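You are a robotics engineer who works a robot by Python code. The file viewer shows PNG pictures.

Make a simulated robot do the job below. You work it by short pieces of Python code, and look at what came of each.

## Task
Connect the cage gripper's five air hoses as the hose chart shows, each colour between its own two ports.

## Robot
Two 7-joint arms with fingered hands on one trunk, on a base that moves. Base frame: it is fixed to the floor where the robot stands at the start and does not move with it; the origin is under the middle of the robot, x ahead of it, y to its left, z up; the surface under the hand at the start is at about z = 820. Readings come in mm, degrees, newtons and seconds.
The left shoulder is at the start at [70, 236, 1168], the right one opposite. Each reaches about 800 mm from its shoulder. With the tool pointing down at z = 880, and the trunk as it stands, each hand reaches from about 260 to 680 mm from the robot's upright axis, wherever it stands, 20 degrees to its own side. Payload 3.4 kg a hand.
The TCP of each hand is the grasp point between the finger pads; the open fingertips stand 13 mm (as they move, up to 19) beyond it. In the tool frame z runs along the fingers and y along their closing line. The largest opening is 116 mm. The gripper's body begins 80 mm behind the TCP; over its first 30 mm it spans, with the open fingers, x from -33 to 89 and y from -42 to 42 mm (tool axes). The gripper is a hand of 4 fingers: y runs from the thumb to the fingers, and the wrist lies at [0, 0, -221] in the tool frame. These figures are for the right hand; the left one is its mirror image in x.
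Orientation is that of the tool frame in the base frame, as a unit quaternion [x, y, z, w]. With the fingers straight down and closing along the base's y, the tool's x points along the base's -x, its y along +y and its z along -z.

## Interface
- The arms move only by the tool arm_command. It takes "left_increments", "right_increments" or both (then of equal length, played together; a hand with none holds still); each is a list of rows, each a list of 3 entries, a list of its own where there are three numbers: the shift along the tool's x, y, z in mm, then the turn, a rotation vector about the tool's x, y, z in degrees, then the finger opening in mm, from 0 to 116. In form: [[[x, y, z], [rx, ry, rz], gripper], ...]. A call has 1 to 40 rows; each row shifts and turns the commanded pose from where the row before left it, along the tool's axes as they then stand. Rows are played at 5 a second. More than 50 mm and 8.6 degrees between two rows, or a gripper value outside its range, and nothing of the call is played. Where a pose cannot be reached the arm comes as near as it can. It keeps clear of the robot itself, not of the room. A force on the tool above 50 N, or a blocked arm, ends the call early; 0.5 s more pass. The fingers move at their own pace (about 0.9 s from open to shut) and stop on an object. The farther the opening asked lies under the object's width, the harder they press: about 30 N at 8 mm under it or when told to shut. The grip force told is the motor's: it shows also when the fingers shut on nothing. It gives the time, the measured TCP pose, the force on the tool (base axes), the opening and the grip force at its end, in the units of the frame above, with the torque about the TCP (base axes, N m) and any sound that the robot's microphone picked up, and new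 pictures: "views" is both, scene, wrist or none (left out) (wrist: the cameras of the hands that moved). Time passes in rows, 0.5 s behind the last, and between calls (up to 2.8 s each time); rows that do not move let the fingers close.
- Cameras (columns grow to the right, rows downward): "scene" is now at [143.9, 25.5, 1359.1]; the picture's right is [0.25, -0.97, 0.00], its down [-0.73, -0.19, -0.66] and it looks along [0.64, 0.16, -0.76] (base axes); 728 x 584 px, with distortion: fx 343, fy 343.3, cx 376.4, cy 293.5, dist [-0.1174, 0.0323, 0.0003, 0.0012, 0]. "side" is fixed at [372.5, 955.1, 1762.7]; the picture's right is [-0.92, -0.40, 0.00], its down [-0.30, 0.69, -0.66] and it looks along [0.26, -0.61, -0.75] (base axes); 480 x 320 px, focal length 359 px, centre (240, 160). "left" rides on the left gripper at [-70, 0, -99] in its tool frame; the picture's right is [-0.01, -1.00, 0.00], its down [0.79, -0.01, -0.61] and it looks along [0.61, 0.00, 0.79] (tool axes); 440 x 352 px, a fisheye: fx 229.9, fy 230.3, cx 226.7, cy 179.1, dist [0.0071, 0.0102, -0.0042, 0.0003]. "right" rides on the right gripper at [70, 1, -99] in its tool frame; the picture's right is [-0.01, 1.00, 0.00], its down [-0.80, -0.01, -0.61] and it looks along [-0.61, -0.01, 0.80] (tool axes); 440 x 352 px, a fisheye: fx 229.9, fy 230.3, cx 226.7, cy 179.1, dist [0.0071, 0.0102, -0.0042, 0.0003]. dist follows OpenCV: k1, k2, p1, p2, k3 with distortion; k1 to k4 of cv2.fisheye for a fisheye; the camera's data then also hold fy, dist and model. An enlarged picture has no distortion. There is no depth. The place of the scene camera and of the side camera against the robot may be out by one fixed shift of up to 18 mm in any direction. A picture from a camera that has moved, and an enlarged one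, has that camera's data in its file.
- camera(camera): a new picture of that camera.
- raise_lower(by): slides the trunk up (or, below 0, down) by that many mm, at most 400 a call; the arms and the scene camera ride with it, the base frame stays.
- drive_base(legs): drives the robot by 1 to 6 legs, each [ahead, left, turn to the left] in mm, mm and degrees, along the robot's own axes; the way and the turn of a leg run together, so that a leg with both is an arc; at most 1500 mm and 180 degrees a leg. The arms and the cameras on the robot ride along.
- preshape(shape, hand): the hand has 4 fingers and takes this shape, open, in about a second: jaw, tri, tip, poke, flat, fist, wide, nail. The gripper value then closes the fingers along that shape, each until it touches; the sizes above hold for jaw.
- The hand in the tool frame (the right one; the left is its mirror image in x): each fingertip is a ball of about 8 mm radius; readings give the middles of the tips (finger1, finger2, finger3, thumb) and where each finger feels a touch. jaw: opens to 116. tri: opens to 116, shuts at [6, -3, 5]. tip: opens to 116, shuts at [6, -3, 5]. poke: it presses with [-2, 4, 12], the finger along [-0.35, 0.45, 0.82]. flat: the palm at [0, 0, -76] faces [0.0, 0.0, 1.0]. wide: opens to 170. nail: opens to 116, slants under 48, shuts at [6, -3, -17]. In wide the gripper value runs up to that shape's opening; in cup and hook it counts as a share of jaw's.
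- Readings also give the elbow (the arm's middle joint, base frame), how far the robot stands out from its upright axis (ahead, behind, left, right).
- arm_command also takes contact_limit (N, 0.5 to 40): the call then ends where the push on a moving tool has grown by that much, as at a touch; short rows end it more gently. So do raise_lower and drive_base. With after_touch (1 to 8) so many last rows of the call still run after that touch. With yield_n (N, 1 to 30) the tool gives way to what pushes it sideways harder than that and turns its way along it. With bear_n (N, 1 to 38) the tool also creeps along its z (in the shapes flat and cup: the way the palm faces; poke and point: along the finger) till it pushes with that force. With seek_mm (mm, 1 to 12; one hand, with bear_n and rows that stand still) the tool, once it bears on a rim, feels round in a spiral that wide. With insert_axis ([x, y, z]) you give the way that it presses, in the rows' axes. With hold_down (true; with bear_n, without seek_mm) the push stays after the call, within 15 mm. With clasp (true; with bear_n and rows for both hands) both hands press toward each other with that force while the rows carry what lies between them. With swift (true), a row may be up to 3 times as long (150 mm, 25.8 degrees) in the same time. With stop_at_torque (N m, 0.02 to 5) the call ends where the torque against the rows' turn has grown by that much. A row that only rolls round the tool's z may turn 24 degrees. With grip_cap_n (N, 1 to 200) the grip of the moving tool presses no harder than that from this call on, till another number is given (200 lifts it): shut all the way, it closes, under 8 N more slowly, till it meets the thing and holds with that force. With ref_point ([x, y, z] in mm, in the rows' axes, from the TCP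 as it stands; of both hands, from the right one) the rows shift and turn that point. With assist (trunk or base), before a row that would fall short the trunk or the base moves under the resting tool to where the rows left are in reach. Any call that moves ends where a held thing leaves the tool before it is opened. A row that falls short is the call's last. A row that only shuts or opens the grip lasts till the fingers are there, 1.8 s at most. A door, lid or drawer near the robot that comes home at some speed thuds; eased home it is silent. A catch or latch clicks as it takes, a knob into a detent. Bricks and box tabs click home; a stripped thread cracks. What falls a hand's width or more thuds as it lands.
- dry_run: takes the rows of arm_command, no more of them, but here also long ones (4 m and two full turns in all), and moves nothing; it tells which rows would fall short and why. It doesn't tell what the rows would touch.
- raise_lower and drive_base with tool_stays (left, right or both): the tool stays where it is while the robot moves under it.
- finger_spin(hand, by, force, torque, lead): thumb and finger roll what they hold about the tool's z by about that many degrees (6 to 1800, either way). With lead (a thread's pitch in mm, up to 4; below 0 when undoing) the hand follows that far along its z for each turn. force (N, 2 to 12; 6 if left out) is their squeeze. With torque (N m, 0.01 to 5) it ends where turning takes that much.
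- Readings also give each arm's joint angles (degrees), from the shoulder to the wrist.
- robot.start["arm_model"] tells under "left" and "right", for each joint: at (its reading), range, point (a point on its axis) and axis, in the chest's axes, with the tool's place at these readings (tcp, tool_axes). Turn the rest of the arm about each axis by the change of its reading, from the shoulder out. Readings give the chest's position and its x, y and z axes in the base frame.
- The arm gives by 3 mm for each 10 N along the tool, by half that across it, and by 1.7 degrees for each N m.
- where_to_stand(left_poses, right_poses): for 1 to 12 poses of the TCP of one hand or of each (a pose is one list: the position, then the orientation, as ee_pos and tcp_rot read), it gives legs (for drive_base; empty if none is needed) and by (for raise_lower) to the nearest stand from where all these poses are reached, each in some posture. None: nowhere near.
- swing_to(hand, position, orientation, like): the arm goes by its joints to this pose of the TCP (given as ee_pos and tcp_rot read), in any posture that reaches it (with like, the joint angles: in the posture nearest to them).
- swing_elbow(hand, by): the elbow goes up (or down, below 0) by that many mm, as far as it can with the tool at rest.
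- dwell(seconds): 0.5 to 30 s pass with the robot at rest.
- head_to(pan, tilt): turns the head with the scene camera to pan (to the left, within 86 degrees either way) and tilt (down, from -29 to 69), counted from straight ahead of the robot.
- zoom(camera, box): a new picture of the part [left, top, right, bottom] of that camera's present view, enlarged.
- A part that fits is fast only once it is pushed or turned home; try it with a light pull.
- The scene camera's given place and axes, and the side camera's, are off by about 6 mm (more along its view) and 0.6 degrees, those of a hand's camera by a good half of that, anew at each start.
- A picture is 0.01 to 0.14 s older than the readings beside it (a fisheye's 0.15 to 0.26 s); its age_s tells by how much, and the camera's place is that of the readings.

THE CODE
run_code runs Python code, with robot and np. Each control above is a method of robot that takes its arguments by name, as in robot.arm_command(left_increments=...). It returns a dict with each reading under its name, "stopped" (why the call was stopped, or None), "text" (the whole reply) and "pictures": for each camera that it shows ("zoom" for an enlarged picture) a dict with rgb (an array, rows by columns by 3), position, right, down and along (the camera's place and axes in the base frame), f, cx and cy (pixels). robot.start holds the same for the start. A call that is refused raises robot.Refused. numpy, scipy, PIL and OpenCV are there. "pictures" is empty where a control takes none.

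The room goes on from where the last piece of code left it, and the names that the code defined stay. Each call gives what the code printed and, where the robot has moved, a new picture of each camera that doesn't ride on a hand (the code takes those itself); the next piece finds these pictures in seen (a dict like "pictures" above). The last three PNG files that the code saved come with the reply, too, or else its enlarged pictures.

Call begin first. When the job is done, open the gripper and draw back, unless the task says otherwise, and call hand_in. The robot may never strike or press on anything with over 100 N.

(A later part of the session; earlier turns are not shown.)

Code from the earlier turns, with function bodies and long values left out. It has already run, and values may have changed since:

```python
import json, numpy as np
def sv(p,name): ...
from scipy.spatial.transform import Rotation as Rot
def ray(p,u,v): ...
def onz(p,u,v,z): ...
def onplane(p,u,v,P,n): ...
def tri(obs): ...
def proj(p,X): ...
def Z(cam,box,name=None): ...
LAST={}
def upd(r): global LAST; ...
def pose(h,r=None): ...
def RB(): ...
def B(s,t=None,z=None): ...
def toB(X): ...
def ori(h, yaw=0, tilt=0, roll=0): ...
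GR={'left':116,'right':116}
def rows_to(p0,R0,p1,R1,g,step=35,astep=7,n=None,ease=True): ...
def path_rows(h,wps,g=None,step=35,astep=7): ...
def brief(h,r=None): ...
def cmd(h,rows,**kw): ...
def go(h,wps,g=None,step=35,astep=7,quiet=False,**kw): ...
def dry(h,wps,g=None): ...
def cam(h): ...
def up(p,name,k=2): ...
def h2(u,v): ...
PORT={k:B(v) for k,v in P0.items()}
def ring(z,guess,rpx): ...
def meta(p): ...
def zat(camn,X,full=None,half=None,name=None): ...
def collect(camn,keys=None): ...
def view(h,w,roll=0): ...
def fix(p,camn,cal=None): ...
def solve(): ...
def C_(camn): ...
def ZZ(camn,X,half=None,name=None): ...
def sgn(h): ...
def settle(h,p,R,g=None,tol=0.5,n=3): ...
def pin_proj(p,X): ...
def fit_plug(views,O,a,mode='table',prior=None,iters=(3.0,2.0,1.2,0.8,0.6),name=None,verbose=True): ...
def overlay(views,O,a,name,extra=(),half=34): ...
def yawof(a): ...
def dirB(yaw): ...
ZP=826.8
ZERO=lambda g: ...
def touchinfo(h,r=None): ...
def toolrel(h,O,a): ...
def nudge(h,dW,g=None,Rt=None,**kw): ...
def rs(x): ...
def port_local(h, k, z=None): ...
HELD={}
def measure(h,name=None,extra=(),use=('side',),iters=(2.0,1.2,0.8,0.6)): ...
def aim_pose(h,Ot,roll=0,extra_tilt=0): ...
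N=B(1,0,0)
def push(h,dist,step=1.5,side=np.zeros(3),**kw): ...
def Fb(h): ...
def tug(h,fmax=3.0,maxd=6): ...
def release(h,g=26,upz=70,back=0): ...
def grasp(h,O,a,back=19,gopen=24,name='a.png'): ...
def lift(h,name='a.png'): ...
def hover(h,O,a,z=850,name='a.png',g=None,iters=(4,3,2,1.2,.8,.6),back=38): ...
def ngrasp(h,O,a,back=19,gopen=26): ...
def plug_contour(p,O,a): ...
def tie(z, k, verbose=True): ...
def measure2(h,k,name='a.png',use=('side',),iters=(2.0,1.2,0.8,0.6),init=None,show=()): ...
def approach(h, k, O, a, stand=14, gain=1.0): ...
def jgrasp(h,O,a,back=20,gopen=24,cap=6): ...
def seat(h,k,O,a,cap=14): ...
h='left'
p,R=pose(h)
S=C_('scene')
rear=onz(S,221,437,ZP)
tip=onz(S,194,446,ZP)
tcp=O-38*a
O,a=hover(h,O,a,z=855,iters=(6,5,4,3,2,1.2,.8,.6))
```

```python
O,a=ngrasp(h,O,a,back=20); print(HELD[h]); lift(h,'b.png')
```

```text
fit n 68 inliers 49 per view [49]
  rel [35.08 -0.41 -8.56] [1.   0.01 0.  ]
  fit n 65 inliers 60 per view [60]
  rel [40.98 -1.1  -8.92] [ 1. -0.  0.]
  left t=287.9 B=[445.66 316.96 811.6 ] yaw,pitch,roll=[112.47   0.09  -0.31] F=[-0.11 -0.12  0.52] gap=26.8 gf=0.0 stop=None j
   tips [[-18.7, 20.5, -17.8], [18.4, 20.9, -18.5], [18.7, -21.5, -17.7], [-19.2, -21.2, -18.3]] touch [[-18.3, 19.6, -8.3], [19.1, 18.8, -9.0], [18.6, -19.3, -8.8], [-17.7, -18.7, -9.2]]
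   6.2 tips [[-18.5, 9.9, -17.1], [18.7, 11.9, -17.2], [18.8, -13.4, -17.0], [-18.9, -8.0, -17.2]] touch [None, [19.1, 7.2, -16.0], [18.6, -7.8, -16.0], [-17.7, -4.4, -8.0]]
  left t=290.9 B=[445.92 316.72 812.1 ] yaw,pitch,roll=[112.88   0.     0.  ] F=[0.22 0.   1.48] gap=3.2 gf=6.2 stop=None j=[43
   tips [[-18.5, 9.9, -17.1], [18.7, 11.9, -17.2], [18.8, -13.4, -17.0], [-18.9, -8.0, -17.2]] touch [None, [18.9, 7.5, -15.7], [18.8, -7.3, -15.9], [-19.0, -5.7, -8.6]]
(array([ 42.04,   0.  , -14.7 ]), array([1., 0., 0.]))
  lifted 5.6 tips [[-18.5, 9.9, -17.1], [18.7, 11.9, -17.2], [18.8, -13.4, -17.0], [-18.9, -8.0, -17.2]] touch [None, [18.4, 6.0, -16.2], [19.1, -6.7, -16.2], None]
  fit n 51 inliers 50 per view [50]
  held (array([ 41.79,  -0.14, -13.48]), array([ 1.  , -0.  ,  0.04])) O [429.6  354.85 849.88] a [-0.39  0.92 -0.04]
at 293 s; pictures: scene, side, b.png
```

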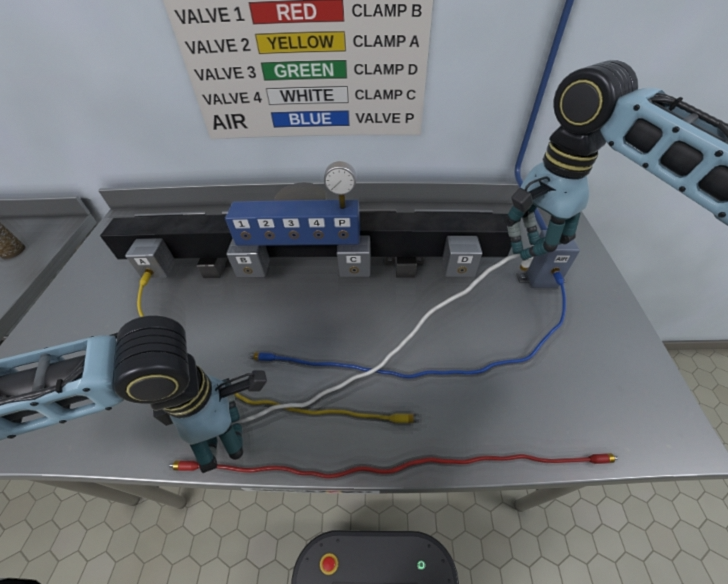

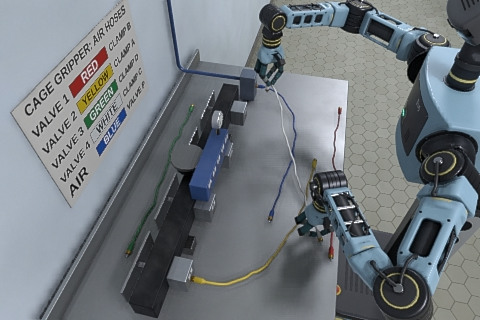

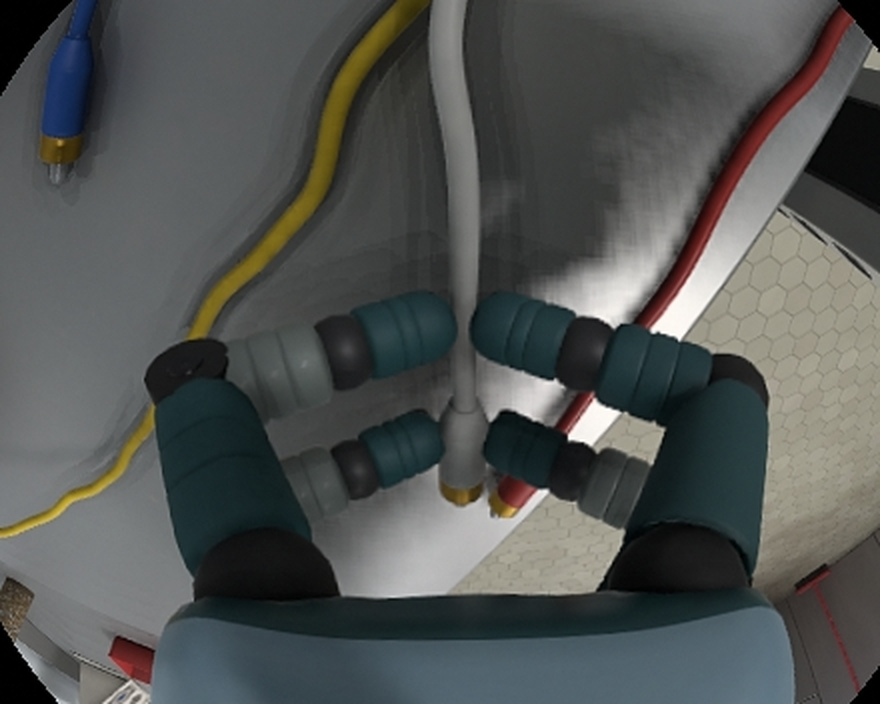

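```python
def go2(wl,wr,step=15,astep=4,check=None,**kw):
    (pl,Rl),(pr,Rr)=pose('left'),pose('right'); L=[];Rw=[]
    for (p1,R1),(p2,R2) in zip(wl,wr):
        n=max(len(rows_to(pl,Rl,p1,R1,0,step,astep)),len(rows_to(pr,Rr,p2,R2,0,step,astep)))
        L+=rows_to(pl,Rl,p1,R1,GR['left'],n=n); Rw+=rows_to(pr,Rr,p2,R2,GR['right'],n=n); pl,Rl,pr,Rr=p1,R1,p2,R2
        dd=np.linalg.norm((p1+R1@[-19,0,-10])-(p2+R2@[19,0,10])); print('  span',round(dd))
        if check: assert dd<check
    for hh,w in(('left',wl),('right',wr)):
        t=dry(hh,w); assert 'every row' in t,t
    for i in range(0,len(L),40):
        r=upd(robot.arm_command(left_increments=L[i:i+40],right_increments=Rw[i:i+40],**kw))
        if r['stopped'] or r.get('heard'): print(r['stopped'],r.get('heard'))
        if r['stopped']: break
    print(brief('left')); print(brief('right'))
p1,R1=aim_pose(h,PORT['C']-N*44)
go2([(B(480,275,890),ori('left',95)),(B(560,195,910),ori('left',55)),(B(630,145,890),ori('left',15)),(p1,R1)],
    [(B(640,-180,980),ori('right',-62)),(B(570,-250,950),ori('right',-75)),(B(510,-285,920),ori('right',-85)),(B(490,-290,905),ori('right',-90))],check=505)
upd(robot.dwell(seconds=0.6)); print(touchinfo(h))
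O,a=measure2(h,'C',iters=(3,2,1.2,.8,.6),show=('scene',)); up(C_(h),'b.png')
```

```text
span 451
  span 412
  span 419
  span 432
left t=300.3 B=[655.29 133.03 859.8 ] yaw,pitch,roll=[-0.13 -2.75 -0.12] F=[ 0.44 -0.38 -0.1 ] gap=3.0 gf=5.9 stop=None j=[70.9, 17.8, -79.8, 80.1, 68.9, -89.3, -29.2] el=[ 470.14  389.23 1083.5 ]
right t=300.3 B=[ 489.51 -289.17  902.8 ] yaw,pitch,roll=[-89.91   0.29   0.35] F=[ 0.66 -0.32  0.  ] gap=0.0 gf=14.3 stop=None j=[74.7, 95.0, -83.6, 125.5, 85.8, -81.6, 30.5] el=[ 214.1  -415.04 1168.9 ]
tips [[-18.5, 9.9, -17.1], [18.7, 11.9, -17.2], [18.8, -13.4, -17.0], [-18.9, -8.0, -17.2]] touch [None, [18.2, 6.4, -15.9], [19.6, -7.3, -15.5], None]
  ring offset [-0.9  -0.64] inl 53 of 58
  fit n 92 inliers 62 per view [38, 24]
  held (array([ 40.86,   1.03, -12.06]), array([1.  , 0.03, 0.08])) a [ 1.   -0.03 -0.03] tip-port [-38.02  -1.18   0.4 ]
at 302 s; pictures: scene, side, a.png, b.png
```

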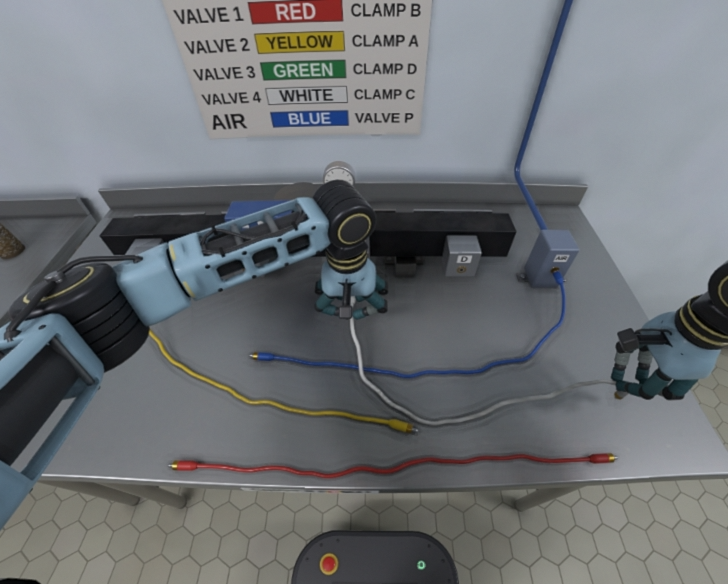

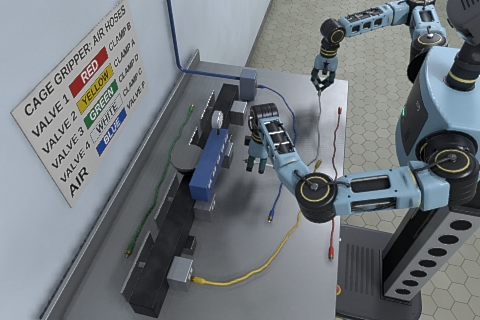

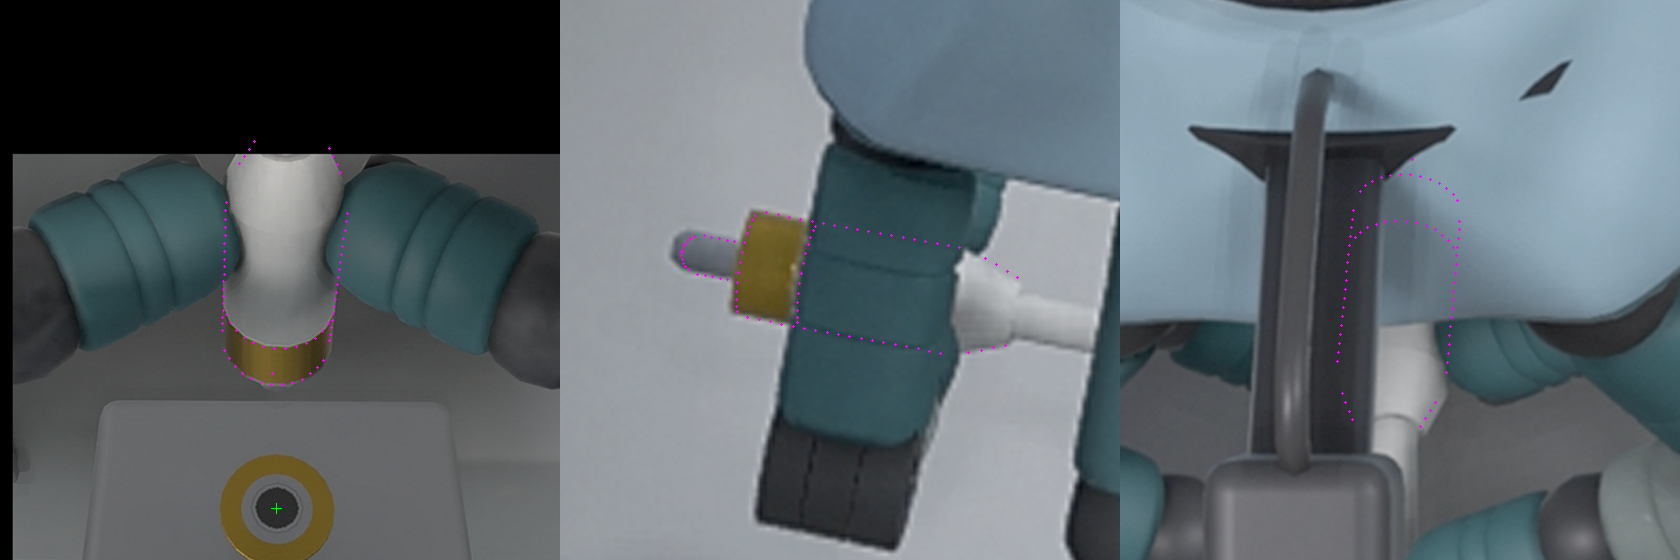

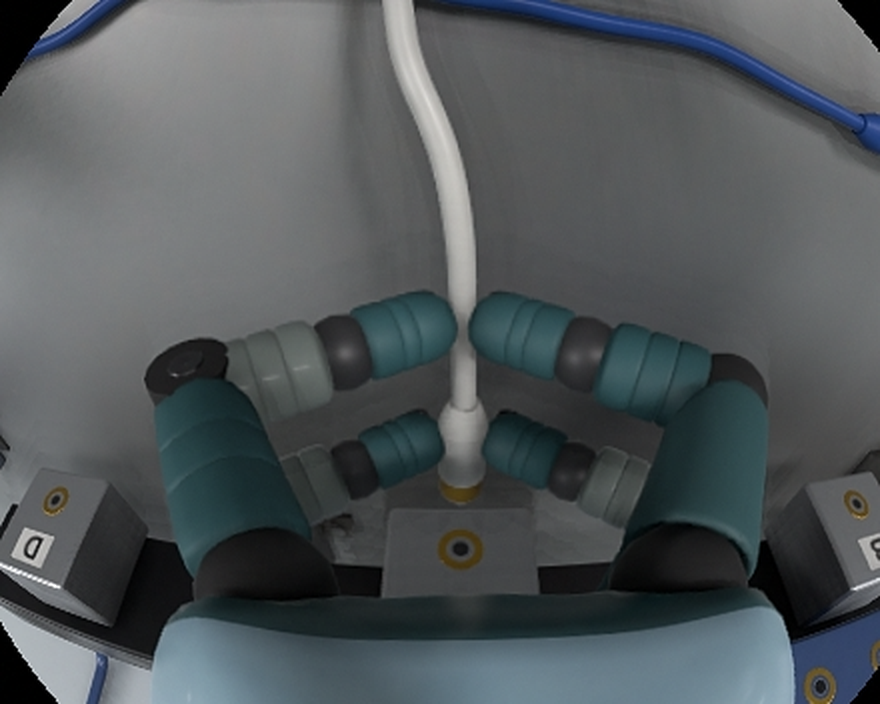

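```python
approach(h,'C',O,a,gain=0.7,stand=15)
O,a=measure2(h,'C'); print(touchinfo(h))
```

```text
left t=304.4 B=[687.99 131.99 857.8 ] yaw,pitch,roll=[ 0.9  -3.81  0.1 ] F=[ 0.3  -0.06 -0.33] gap=3.0 gf=6.2 stop=None j=[72.0, 1
  ring offset [-0.65  0.5 ] inl 41 of 47
  fit n 102 inliers 73 per view [40, 33]
  held (array([ 42.14,  -0.48, -13.55]), array([ 1.  , -0.01,  0.01])) a [1.   0.02 0.06] tip-port [-4.43  0.22  0.37]
tips [[-18.5, 9.9, -17.1], [18.7, 11.9, -17.2], [18.8, -13.4, -17.0], [-18.9, -8.0, -17.2]] touch [None, [19.0, 5.5, -16.8], [19.2, -6.8, -16.3], None]
at 304 s; pictures: scene, side, a.png
```

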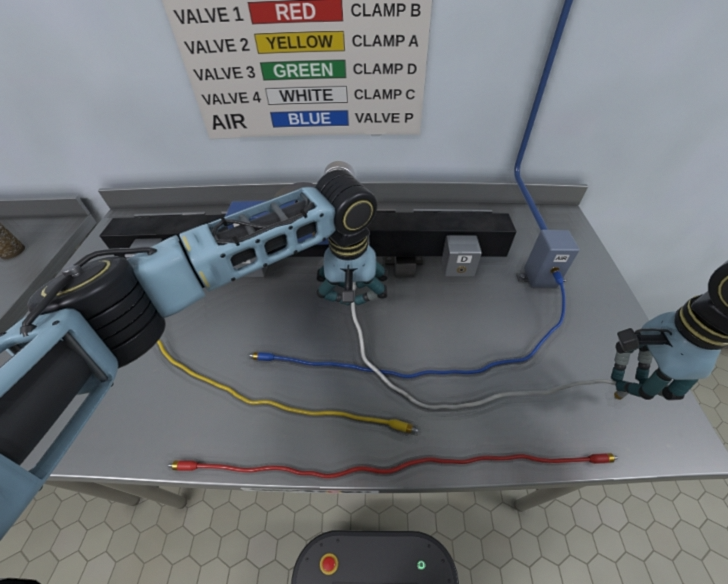

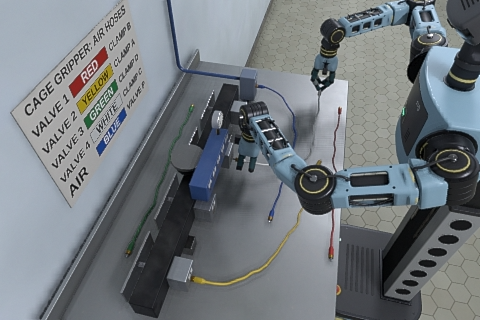

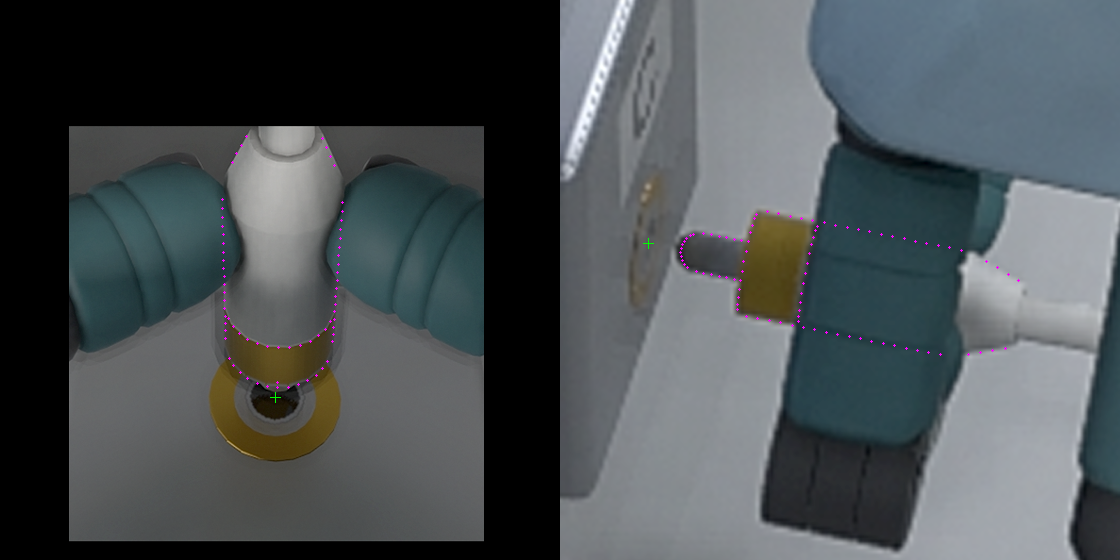

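```python
def holding(h):
    t=LAST.get(h+'_touch'); f=LAST[h+'_fingertips']
    return bool(t) and t[1] is not None and t[2] is not None and f[1][1]-f[2][1]>19
def seat(h,k,O,a,cap=16):
    e=toB(PORT[k]-(O+9*a)); p0,_=pose(h)
    r=push(h,e[0]+4.5,step=1.0,side=B(0,e[1],e[2]),contact_limit=2.5)
    depth=toB(pose(h)[0]-p0)[0]-e[0]; print('  depth',depth,touchinfo(h))
    if not holding(h): print('  LOST'); return False
    if depth<1.0: print('  not in'); return False
    r=cmd(h,[ZERO(0)]*2,grip_cap_n=cap)
    if not holding(h): print('  LOST2'); return False
    r=push(h,9-depth+5,step=1.0,contact_limit=13)
    print('  ',r.get('heard'),brief(h)[:130],touchinfo(h))
    return r.get('heard')
res=seat(h,'C',O,a); print(res)
upd(robot.dwell(seconds=0.5))
O,a=measure2(h,'C')
```

```text
O now [734.14 134.19 872.17] F [-2.09  0.26  0.3 ] stop stopped in row 8 (left hand): the force on the tool changed by as much
  depth 0.6459074274613217 tips [[-18.5, 9.9, -17.1], [19.0, 10.5, -17.9], [19.1, -11.6, -18.2], [-18.9, -8.0, -17.2]] touch [None, [17.4, 6.5, -16.3], [18.2, -6.8, -15.6], None]
  not in
False
  ring offset [-0.44  2.5 ] inl 38 of 52
  fit n 95 inliers 64 per view [35, 29]
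  held (array([ 41.03,  -0.06, -13.86]), array([1.  , 0.  , 0.08])) a [ 1.    0.01 -0.01] tip-port [-0.52  0.6  -3.84]
at 310 s; pictures: scene, side, a.png
```

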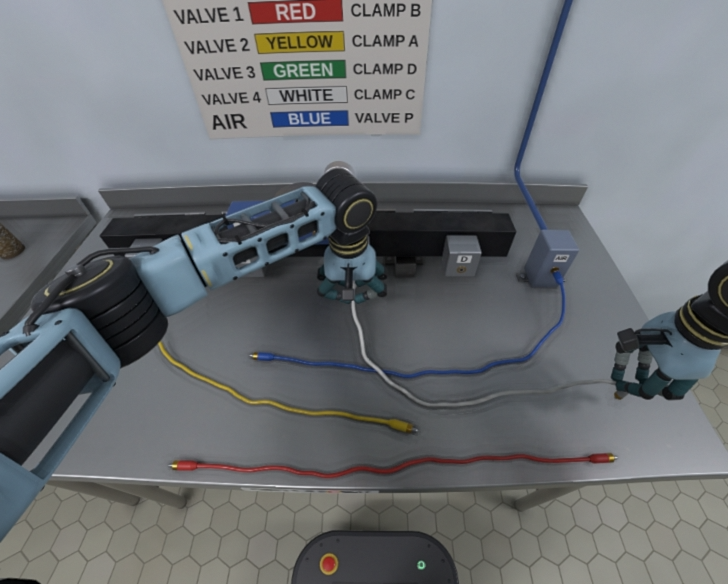

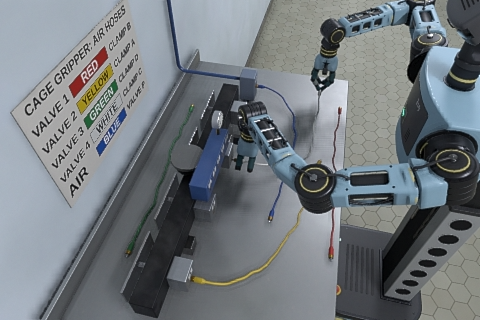

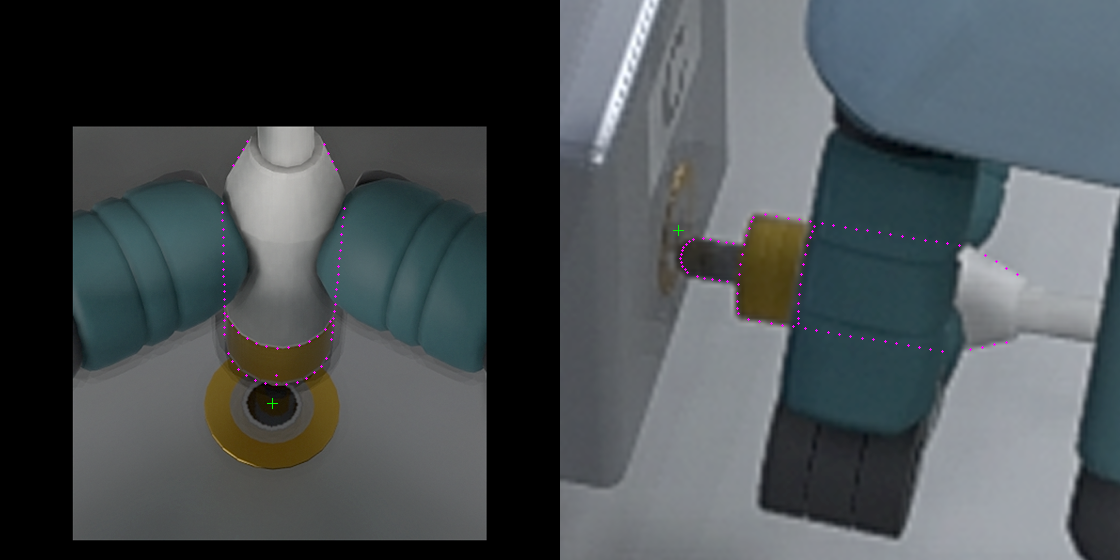

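```python
def servo(h,k,gap=1.5,tol=0.7,n=6,O=None,a=None,name='a.png',use=('side',)):
    for i in range(n):
        if O is None: O,a=measure2(h,k,name=name,use=use)
        e=toB(PORT[k]-(O+9.3*a))-[gap,0,0]
        if np.hypot(e[1],e[2])<tol and abs(e[0])<1.2: return O,a,True
        e=np.clip(e*0.8,-5,5)
        if e[0]>0 and np.hypot(e[1],e[2])>1.5: e[0]=max(0,e[0]-1.5)
        nudge(h,B(e)); upd(robot.dwell(seconds=0.5)); O=None
        if not holding(h): print('LOST'); return None,None,False
    O,a=measure2(h,k,name=name,use=use); return O,a,False
nudge(h,-N*2.5); upd(robot.dwell(seconds=0.5))
O,a,ok=servo(h,'C'); print(ok,touchinfo(h))
```

```text
ring offset [0.08 1.07] inl 41 of 49
  fit n 98 inliers 75 per view [36, 39]
  held (array([ 41.41,  -0.73, -12.43]), array([ 1.  , -0.01,  0.06])) a [1.   0.02 0.01] tip-port [-2.28  0.74 -3.19]
  ring offset [0.56 0.62] inl 34 of 47
  fit n 95 inliers 76 per view [41, 35]
  held (array([ 41.29,  -1.59, -11.85]), array([ 1.  , -0.  ,  0.06])) a [1.   0.02 0.01] tip-port [-2.28 -0.16 -0.77]
  ring offset [-1.07 -0.17] inl 34 of 40
  fit n 94 inliers 64 per view [36, 28]
  held (array([ 41.87,  -0.11, -10.94]), array([ 1.  , -0.01,  0.06])) a [1.   0.02 0.01] tip-port [-2.05 -0.07  0.46]
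True tips [[-18.5, 9.9, -17.1], [19.0, 10.5, -17.9], [19.1, -11.6, -18.2], [-18.9, -8.0, -17.2]] touch [None, [18.6, 6.0, -15.8], [18.1, -6.6, -16.0], None]
at 313 s; pictures: scene, side, a.png
```

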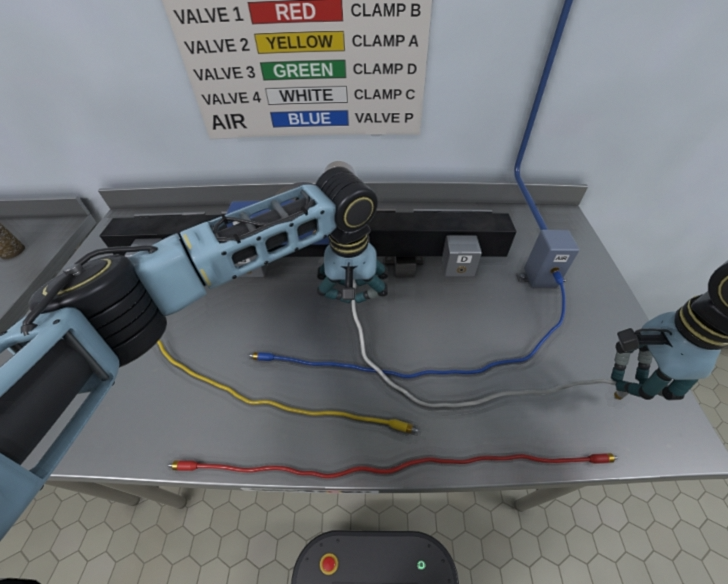

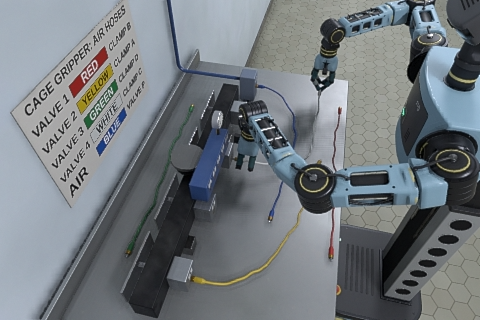

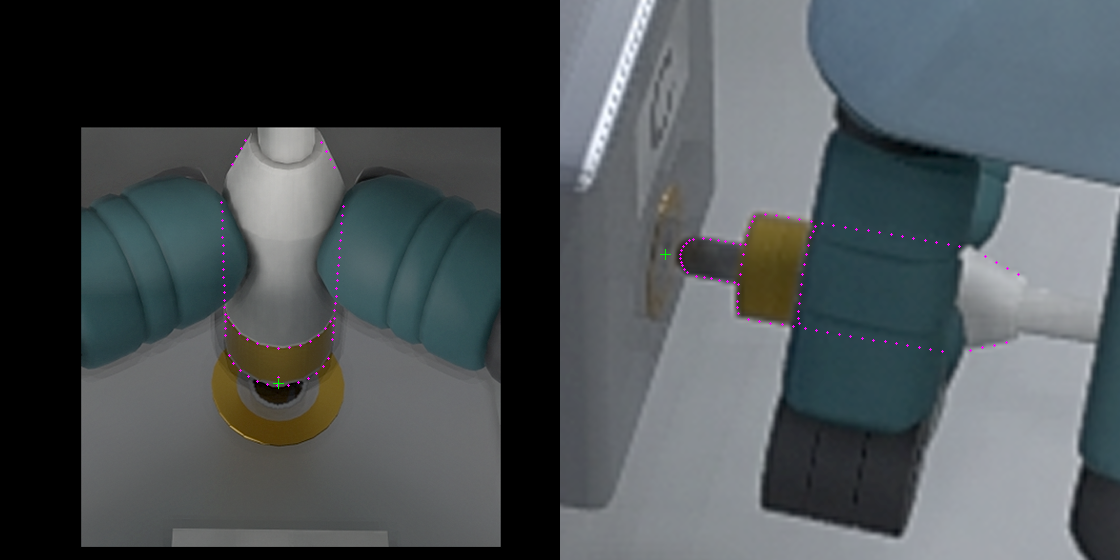

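```python
r=push(h,6,step=1.0,contact_limit=2.5); upd(robot.dwell(seconds=0.5)); print(touchinfo(h),Fb(h))
O,a=measure2(h,'C')
```

```text
O now [735.51 132.83 874.36] F [-0.72  0.53 -0.9 ] stop stopped in row 6 (left hand): the force on the tool changed by as much
tips [[-18.5, 9.9, -17.1], [19.0, 10.5, -17.9], [19.1, -11.6, -18.2], [-18.9, -8.0, -17.2]] touch [None, [17.9, 5.4, -16.8], [18.2, -7.1, -14.7], None] [-0.24 -0.18 -0.04]
  ring offset [-0.89  0.23] inl 32 of 33
  fit n 95 inliers 59 per view [38, 21]
  held (array([ 40.96,   0.21, -11.09]), array([ 1.  , -0.  ,  0.04])) a [1.   0.02 0.03] tip-port [ 0.98 -0.08  0.73]
at 315 s; pictures: scene, side, a.png
```

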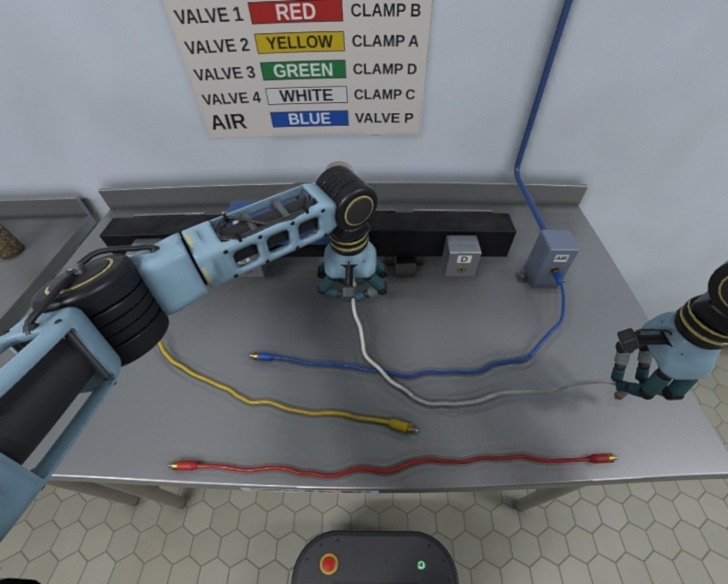

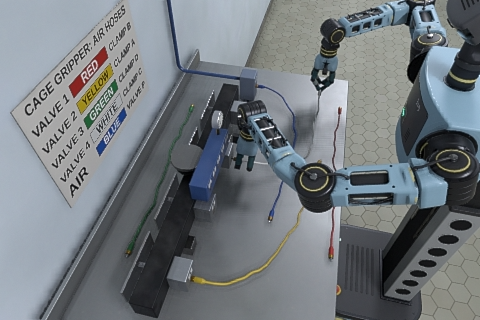

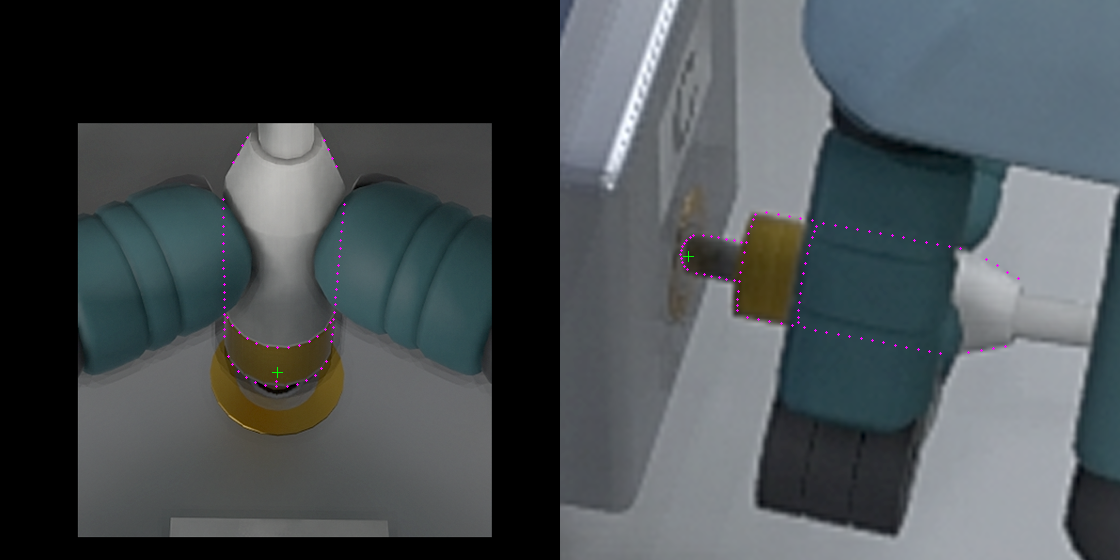

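```python
r=cmd(h,[ZERO(0)]*2,grip_cap_n=18); print(touchinfo(h),r[h+'_grasp_force'])
if holding(h):
    r=push(h,13,step=1.3,side=B(0,0,-0.8),contact_limit=13); print(r.get('heard'),touchinfo(h))
upd(robot.dwell(seconds=0.5)); print(Fb(h))
O,a=measure2(h,'C')
```

```text
tips [[-18.5, 9.9, -17.1], [19.0, 10.5, -17.9], [19.1, -11.6, -18.2], [-18.9, -8.0, -17.2]] touch [None, [17.9, 6.2, -16.3], [17.8, -6.7, -15.7], None] 5.2
  O now [740.57 131.96 874.02] F [-5.86  1.33  1.6 ] stop stopped in row 10 (left hand): the force on the tool changed by as muc
None tips [[-19.0, 8.7, -16.2], [18.5, 10.3, -19.0], [18.9, -10.5, -18.4], [-18.9, -8.0, -17.2]] touch [None, [19.0, 5.0, -15.5], [19.1, -7.6, -16.2], None]
[-5.66  0.82  1.5 ]
  ring offset [ 0.04 -0.28] inl 29 of 34
  fit n 51 inliers 27 per view [17, 10]
  held (array([ 42.57,   0.19, -12.24]), array([ 1.  ,  0.  , -0.06])) a [0.99 0.01 0.13] tip-port [ 8.28 -1.6   3.08]
at 319 s; pictures: scene, side, a.png
```

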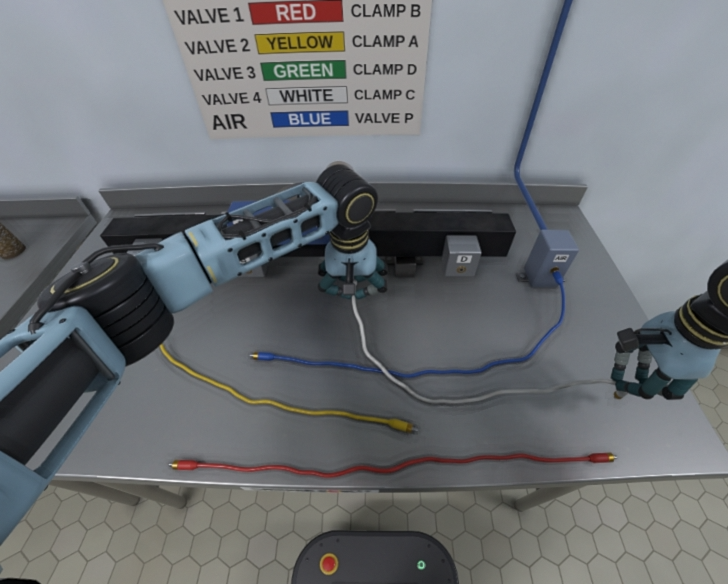

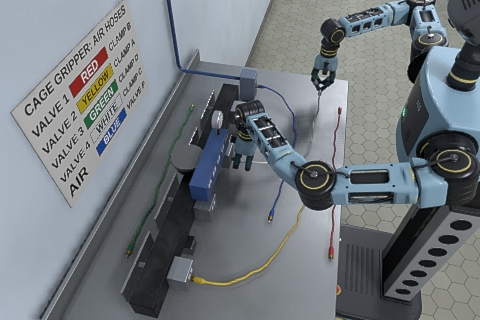

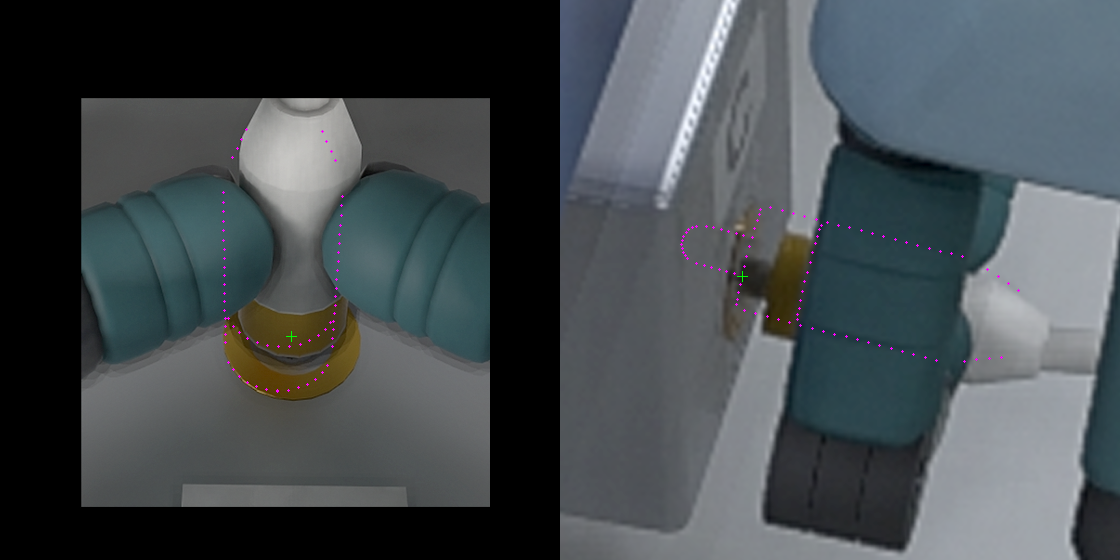

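```python
nudge(h,-N*1.5); print(Fb(h))
r=cmd(h,[ZERO(17)]*2); print(touchinfo(h))
upd(robot.dwell(seconds=0.5))
z=ZZ(h,PORT['C']-N*18,45); z2=ZZ('side',PORT['C']-N*15,40)
overlay([tie(z,'C'),z2],PORT['C']-N*3.5,N,'a.png',[PORT['C']]); print(toolrel(h,PORT['C']-N*3.5,N))
```

```text
[-1.71 -0.51  1.3 ]
tips [[-19.1, 15.9, -16.5], [19.3, 17.0, -17.0], [19.3, -16.6, -16.6], [-18.8, -16.8, -17.9]] touch None
  ring offset [ 0.89 -0.38] inl 35 of 35
(array([ 39.38,  -1.22, -13.59]), array([1.  , 0.02, 0.07]))
at 321 s; pictures: scene, side, a.png
```

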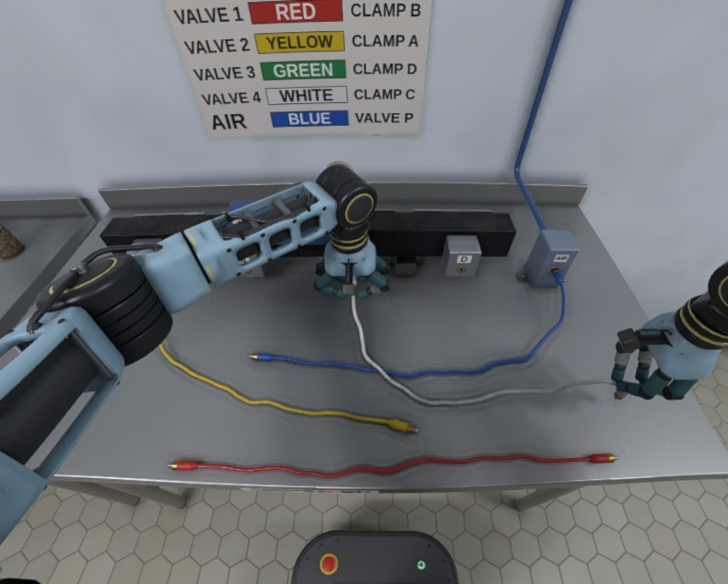

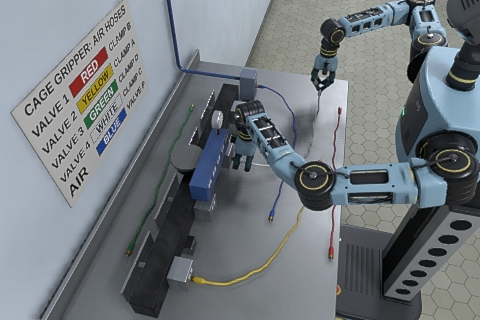

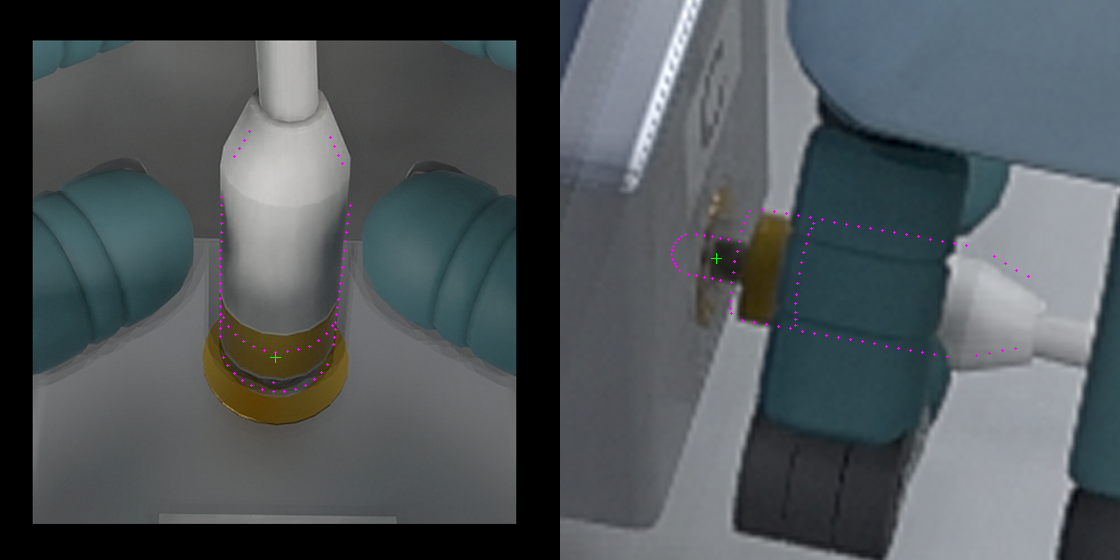

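```python
HELD[h]=toolrel(h,PORT['C']-N*4.7+[0,0,-0.5],B(1,0,0.09))
O,a=measure2(h,'C',name=None)
o,al=HELD[h]; pin=o-al*20; want=np.array([19,0,-17.8]); print('pinch point in tool',pin)
p,R=pose(h); nudge(h,R@(pin-want)); upd(robot.dwell(seconds=0.5)); HELD[h]=(o-(pin-want),al)
O,a=measure2(h,'C',name='a.png'); o,al=HELD[h]; print('pinch point in tool',o-al*20)
```

```text
ring offset [ 0.94 -0.36] inl 36 of 36
  fit n 118 inliers 80 per view [58, 22]
  held (array([ 37.94,  -2.13, -13.32]), array([ 1.  ,  0.01, -0.03])) a [1.   0.   0.09] tip-port [ 4.03 -0.03  0.84]
pinch point in tool [ 17.95  -2.41 -12.8 ]
  ring offset [0.16 1.19] inl 32 of 34
  fit n 109 inliers 75 per view [55, 20]
  held (array([ 39.38,   2.31, -18.85]), array([ 1.  ,  0.02, -0.02])) a [1.   0.   0.09] tip-port [ 4.27 -0.1   0.76]
pinch point in tool [ 19.38   2.   -18.4 ]
at 323 s; pictures: scene, side, a.png
```

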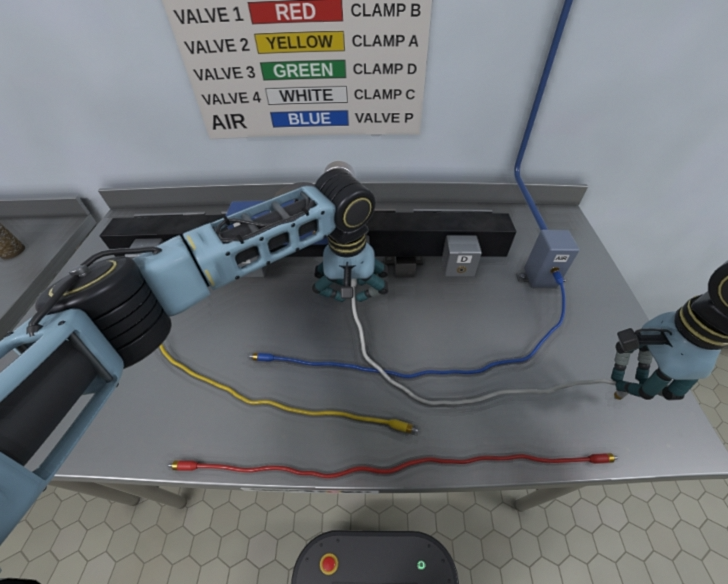

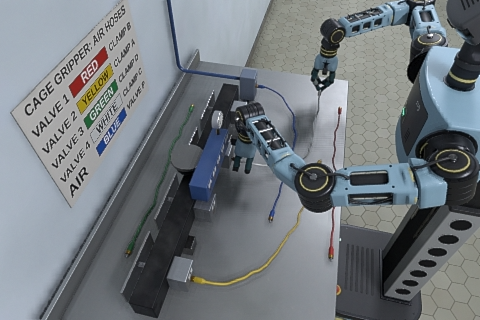

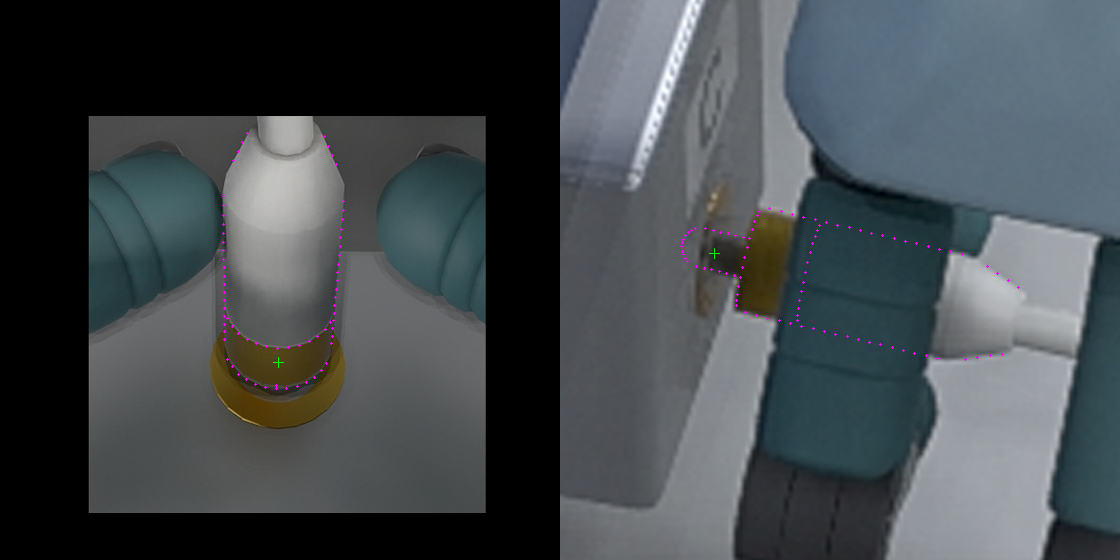

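```python
p,R=pose(h); nudge(h,R@np.array([0,1.2,0])); upd(robot.dwell(seconds=0.5)); HELD[h]=(o-[0,1.5,0],al)
O,a=measure2(h,'C',name=None); o,al=HELD[h]; print('pinch point in tool',o-al*20)
r=cmd(h,[ZERO(0)]*5,grip_cap_n=7); print(touchinfo(h),Fb(h))
r=cmd(h,[ZERO(0)]*3,grip_cap_n=20); print(touchinfo(h),Fb(h),r[h+'_grasp_force'])
O,a=measure2(h,'C',name='a.png')
```

```text
ring offset [-0.34  0.96] inl 33 of 33
  fit n 113 inliers 81 per view [60, 21]
  held (array([ 40.51,   2.39, -18.57]), array([ 1.  ,  0.02, -0.02])) a [1.   0.   0.09] tip-port [ 4.04 -0.02  0.78]
pinch point in tool [ 20.51   2.09 -18.14]
tips [[-18.8, 9.2, -15.6], [18.8, 12.6, -18.1], [19.2, -11.4, -18.3], [-18.8, -9.1, -17.2]] touch [None, [19.1, 7.5, -16.3], [18.1, -5.3, -18.5], None] [ 0.13 -0.17  0.37]
tips [[-19.5, 9.0, -17.2], [18.6, 12.3, -18.5], [19.1, -10.2, -17.6], [-19.1, -7.6, -16.8]] touch [None, [18.4, 7.6, -17.8], [18.5, -6.0, -17.9], None] [-0.08 -0.12  0.01] 20.3
  ring offset [-0.39  0.87] inl 32 of 33
  fit n 95 inliers 67 per view [45, 22]
  held (array([ 40.42,   2.34, -18.72]), array([ 1.  ,  0.04, -0.04])) a [ 0.99 -0.02  0.1 ] tip-port [ 3.93 -0.12  1.03]
at 326 s; pictures: scene, side, a.png
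```

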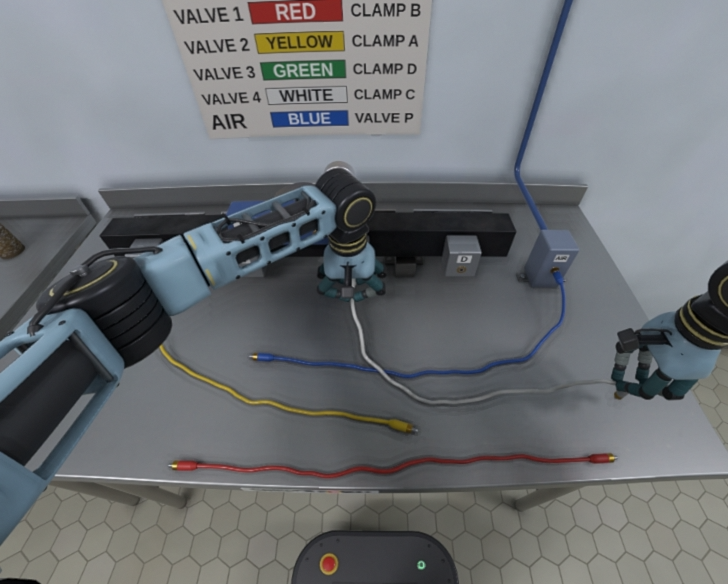

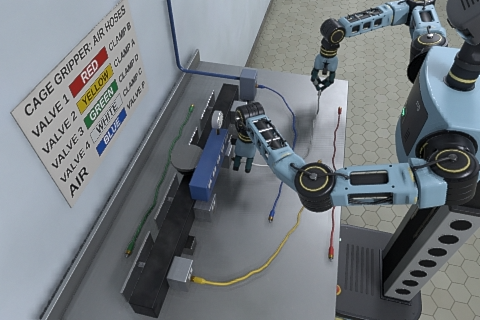

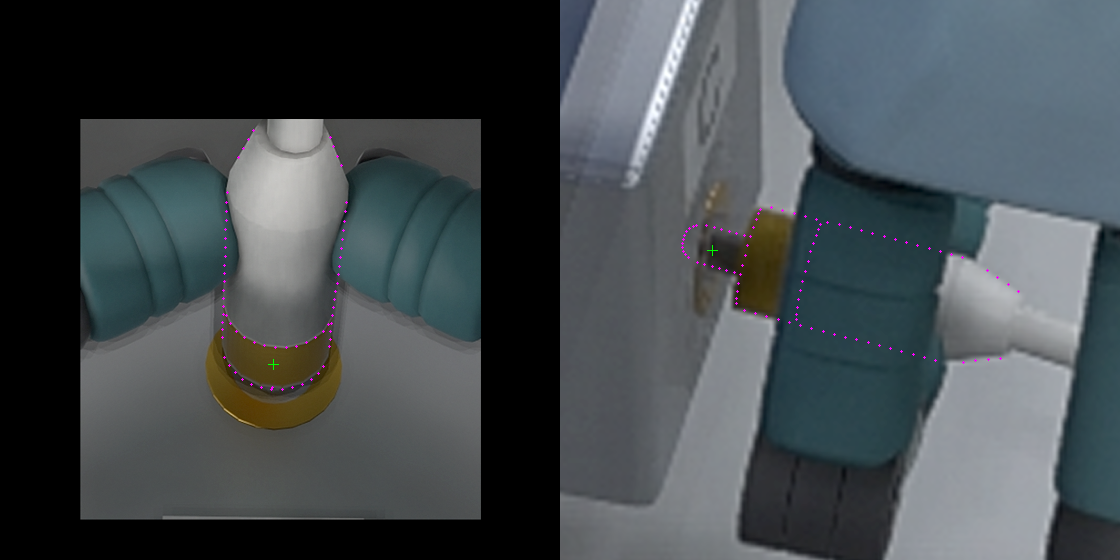

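```python
p,R=pose(h); Rr=Rot.from_rotvec(B(0,1,0)*np.radians(3.0)).as_matrix(); piv=PORT['C']
p1=piv+Rr@(p-piv)+[0,0,0.8]
nudge(h,p1-p,Rt=Rr@R); upd(robot.dwell(seconds=0.5)); print(Fb(h))
O,a=measure2(h,'C',name=None)
r=push(h,11,step=1.0,contact_limit=16); print(r.get('heard'),touchinfo(h))
upd(robot.dwell(seconds=0.5)); print(Fb(h))
O,a=measure2(h,'C')
```

```text
[ 0.59 -0.14 -0.67]
  ring offset [-1.12  0.07] inl 32 of 32
  fit n 87 inliers 61 per view [42, 19]
  held (array([ 40.23,   1.13, -17.82]), array([1.  , 0.05, 0.  ])) a [ 1.   -0.04  0.01] tip-port [ 3.89 -0.29  0.16]
  !! heard: snap
  O now [743.48 132.61 875.67] F [-14.97   0.88  -0.9 ] stop 
snap tips [[-19.5, 9.0, -17.2], [18.6, 12.3, -18.5], [19.1, -10.2, -17.6], [-19.1, -7.6, -16.8]] touch [None, [18.2, 7.0, -18.3], [17.5, -5.3, -18.4], None]
[-16.02   1.36  -0.88]
  ring offset [ 0.79 -1.21] inl 34 of 34
  fit n 68 inliers 51 per view [35, 16]
  held (array([ 38.63,  -0.57, -17.84]), array([ 1.  ,  0.02, -0.07])) a [ 1.   -0.01  0.09] tip-port [ 8.33 -0.33  4.  ]
at 331 s; pictures: scene, side, a.png
```

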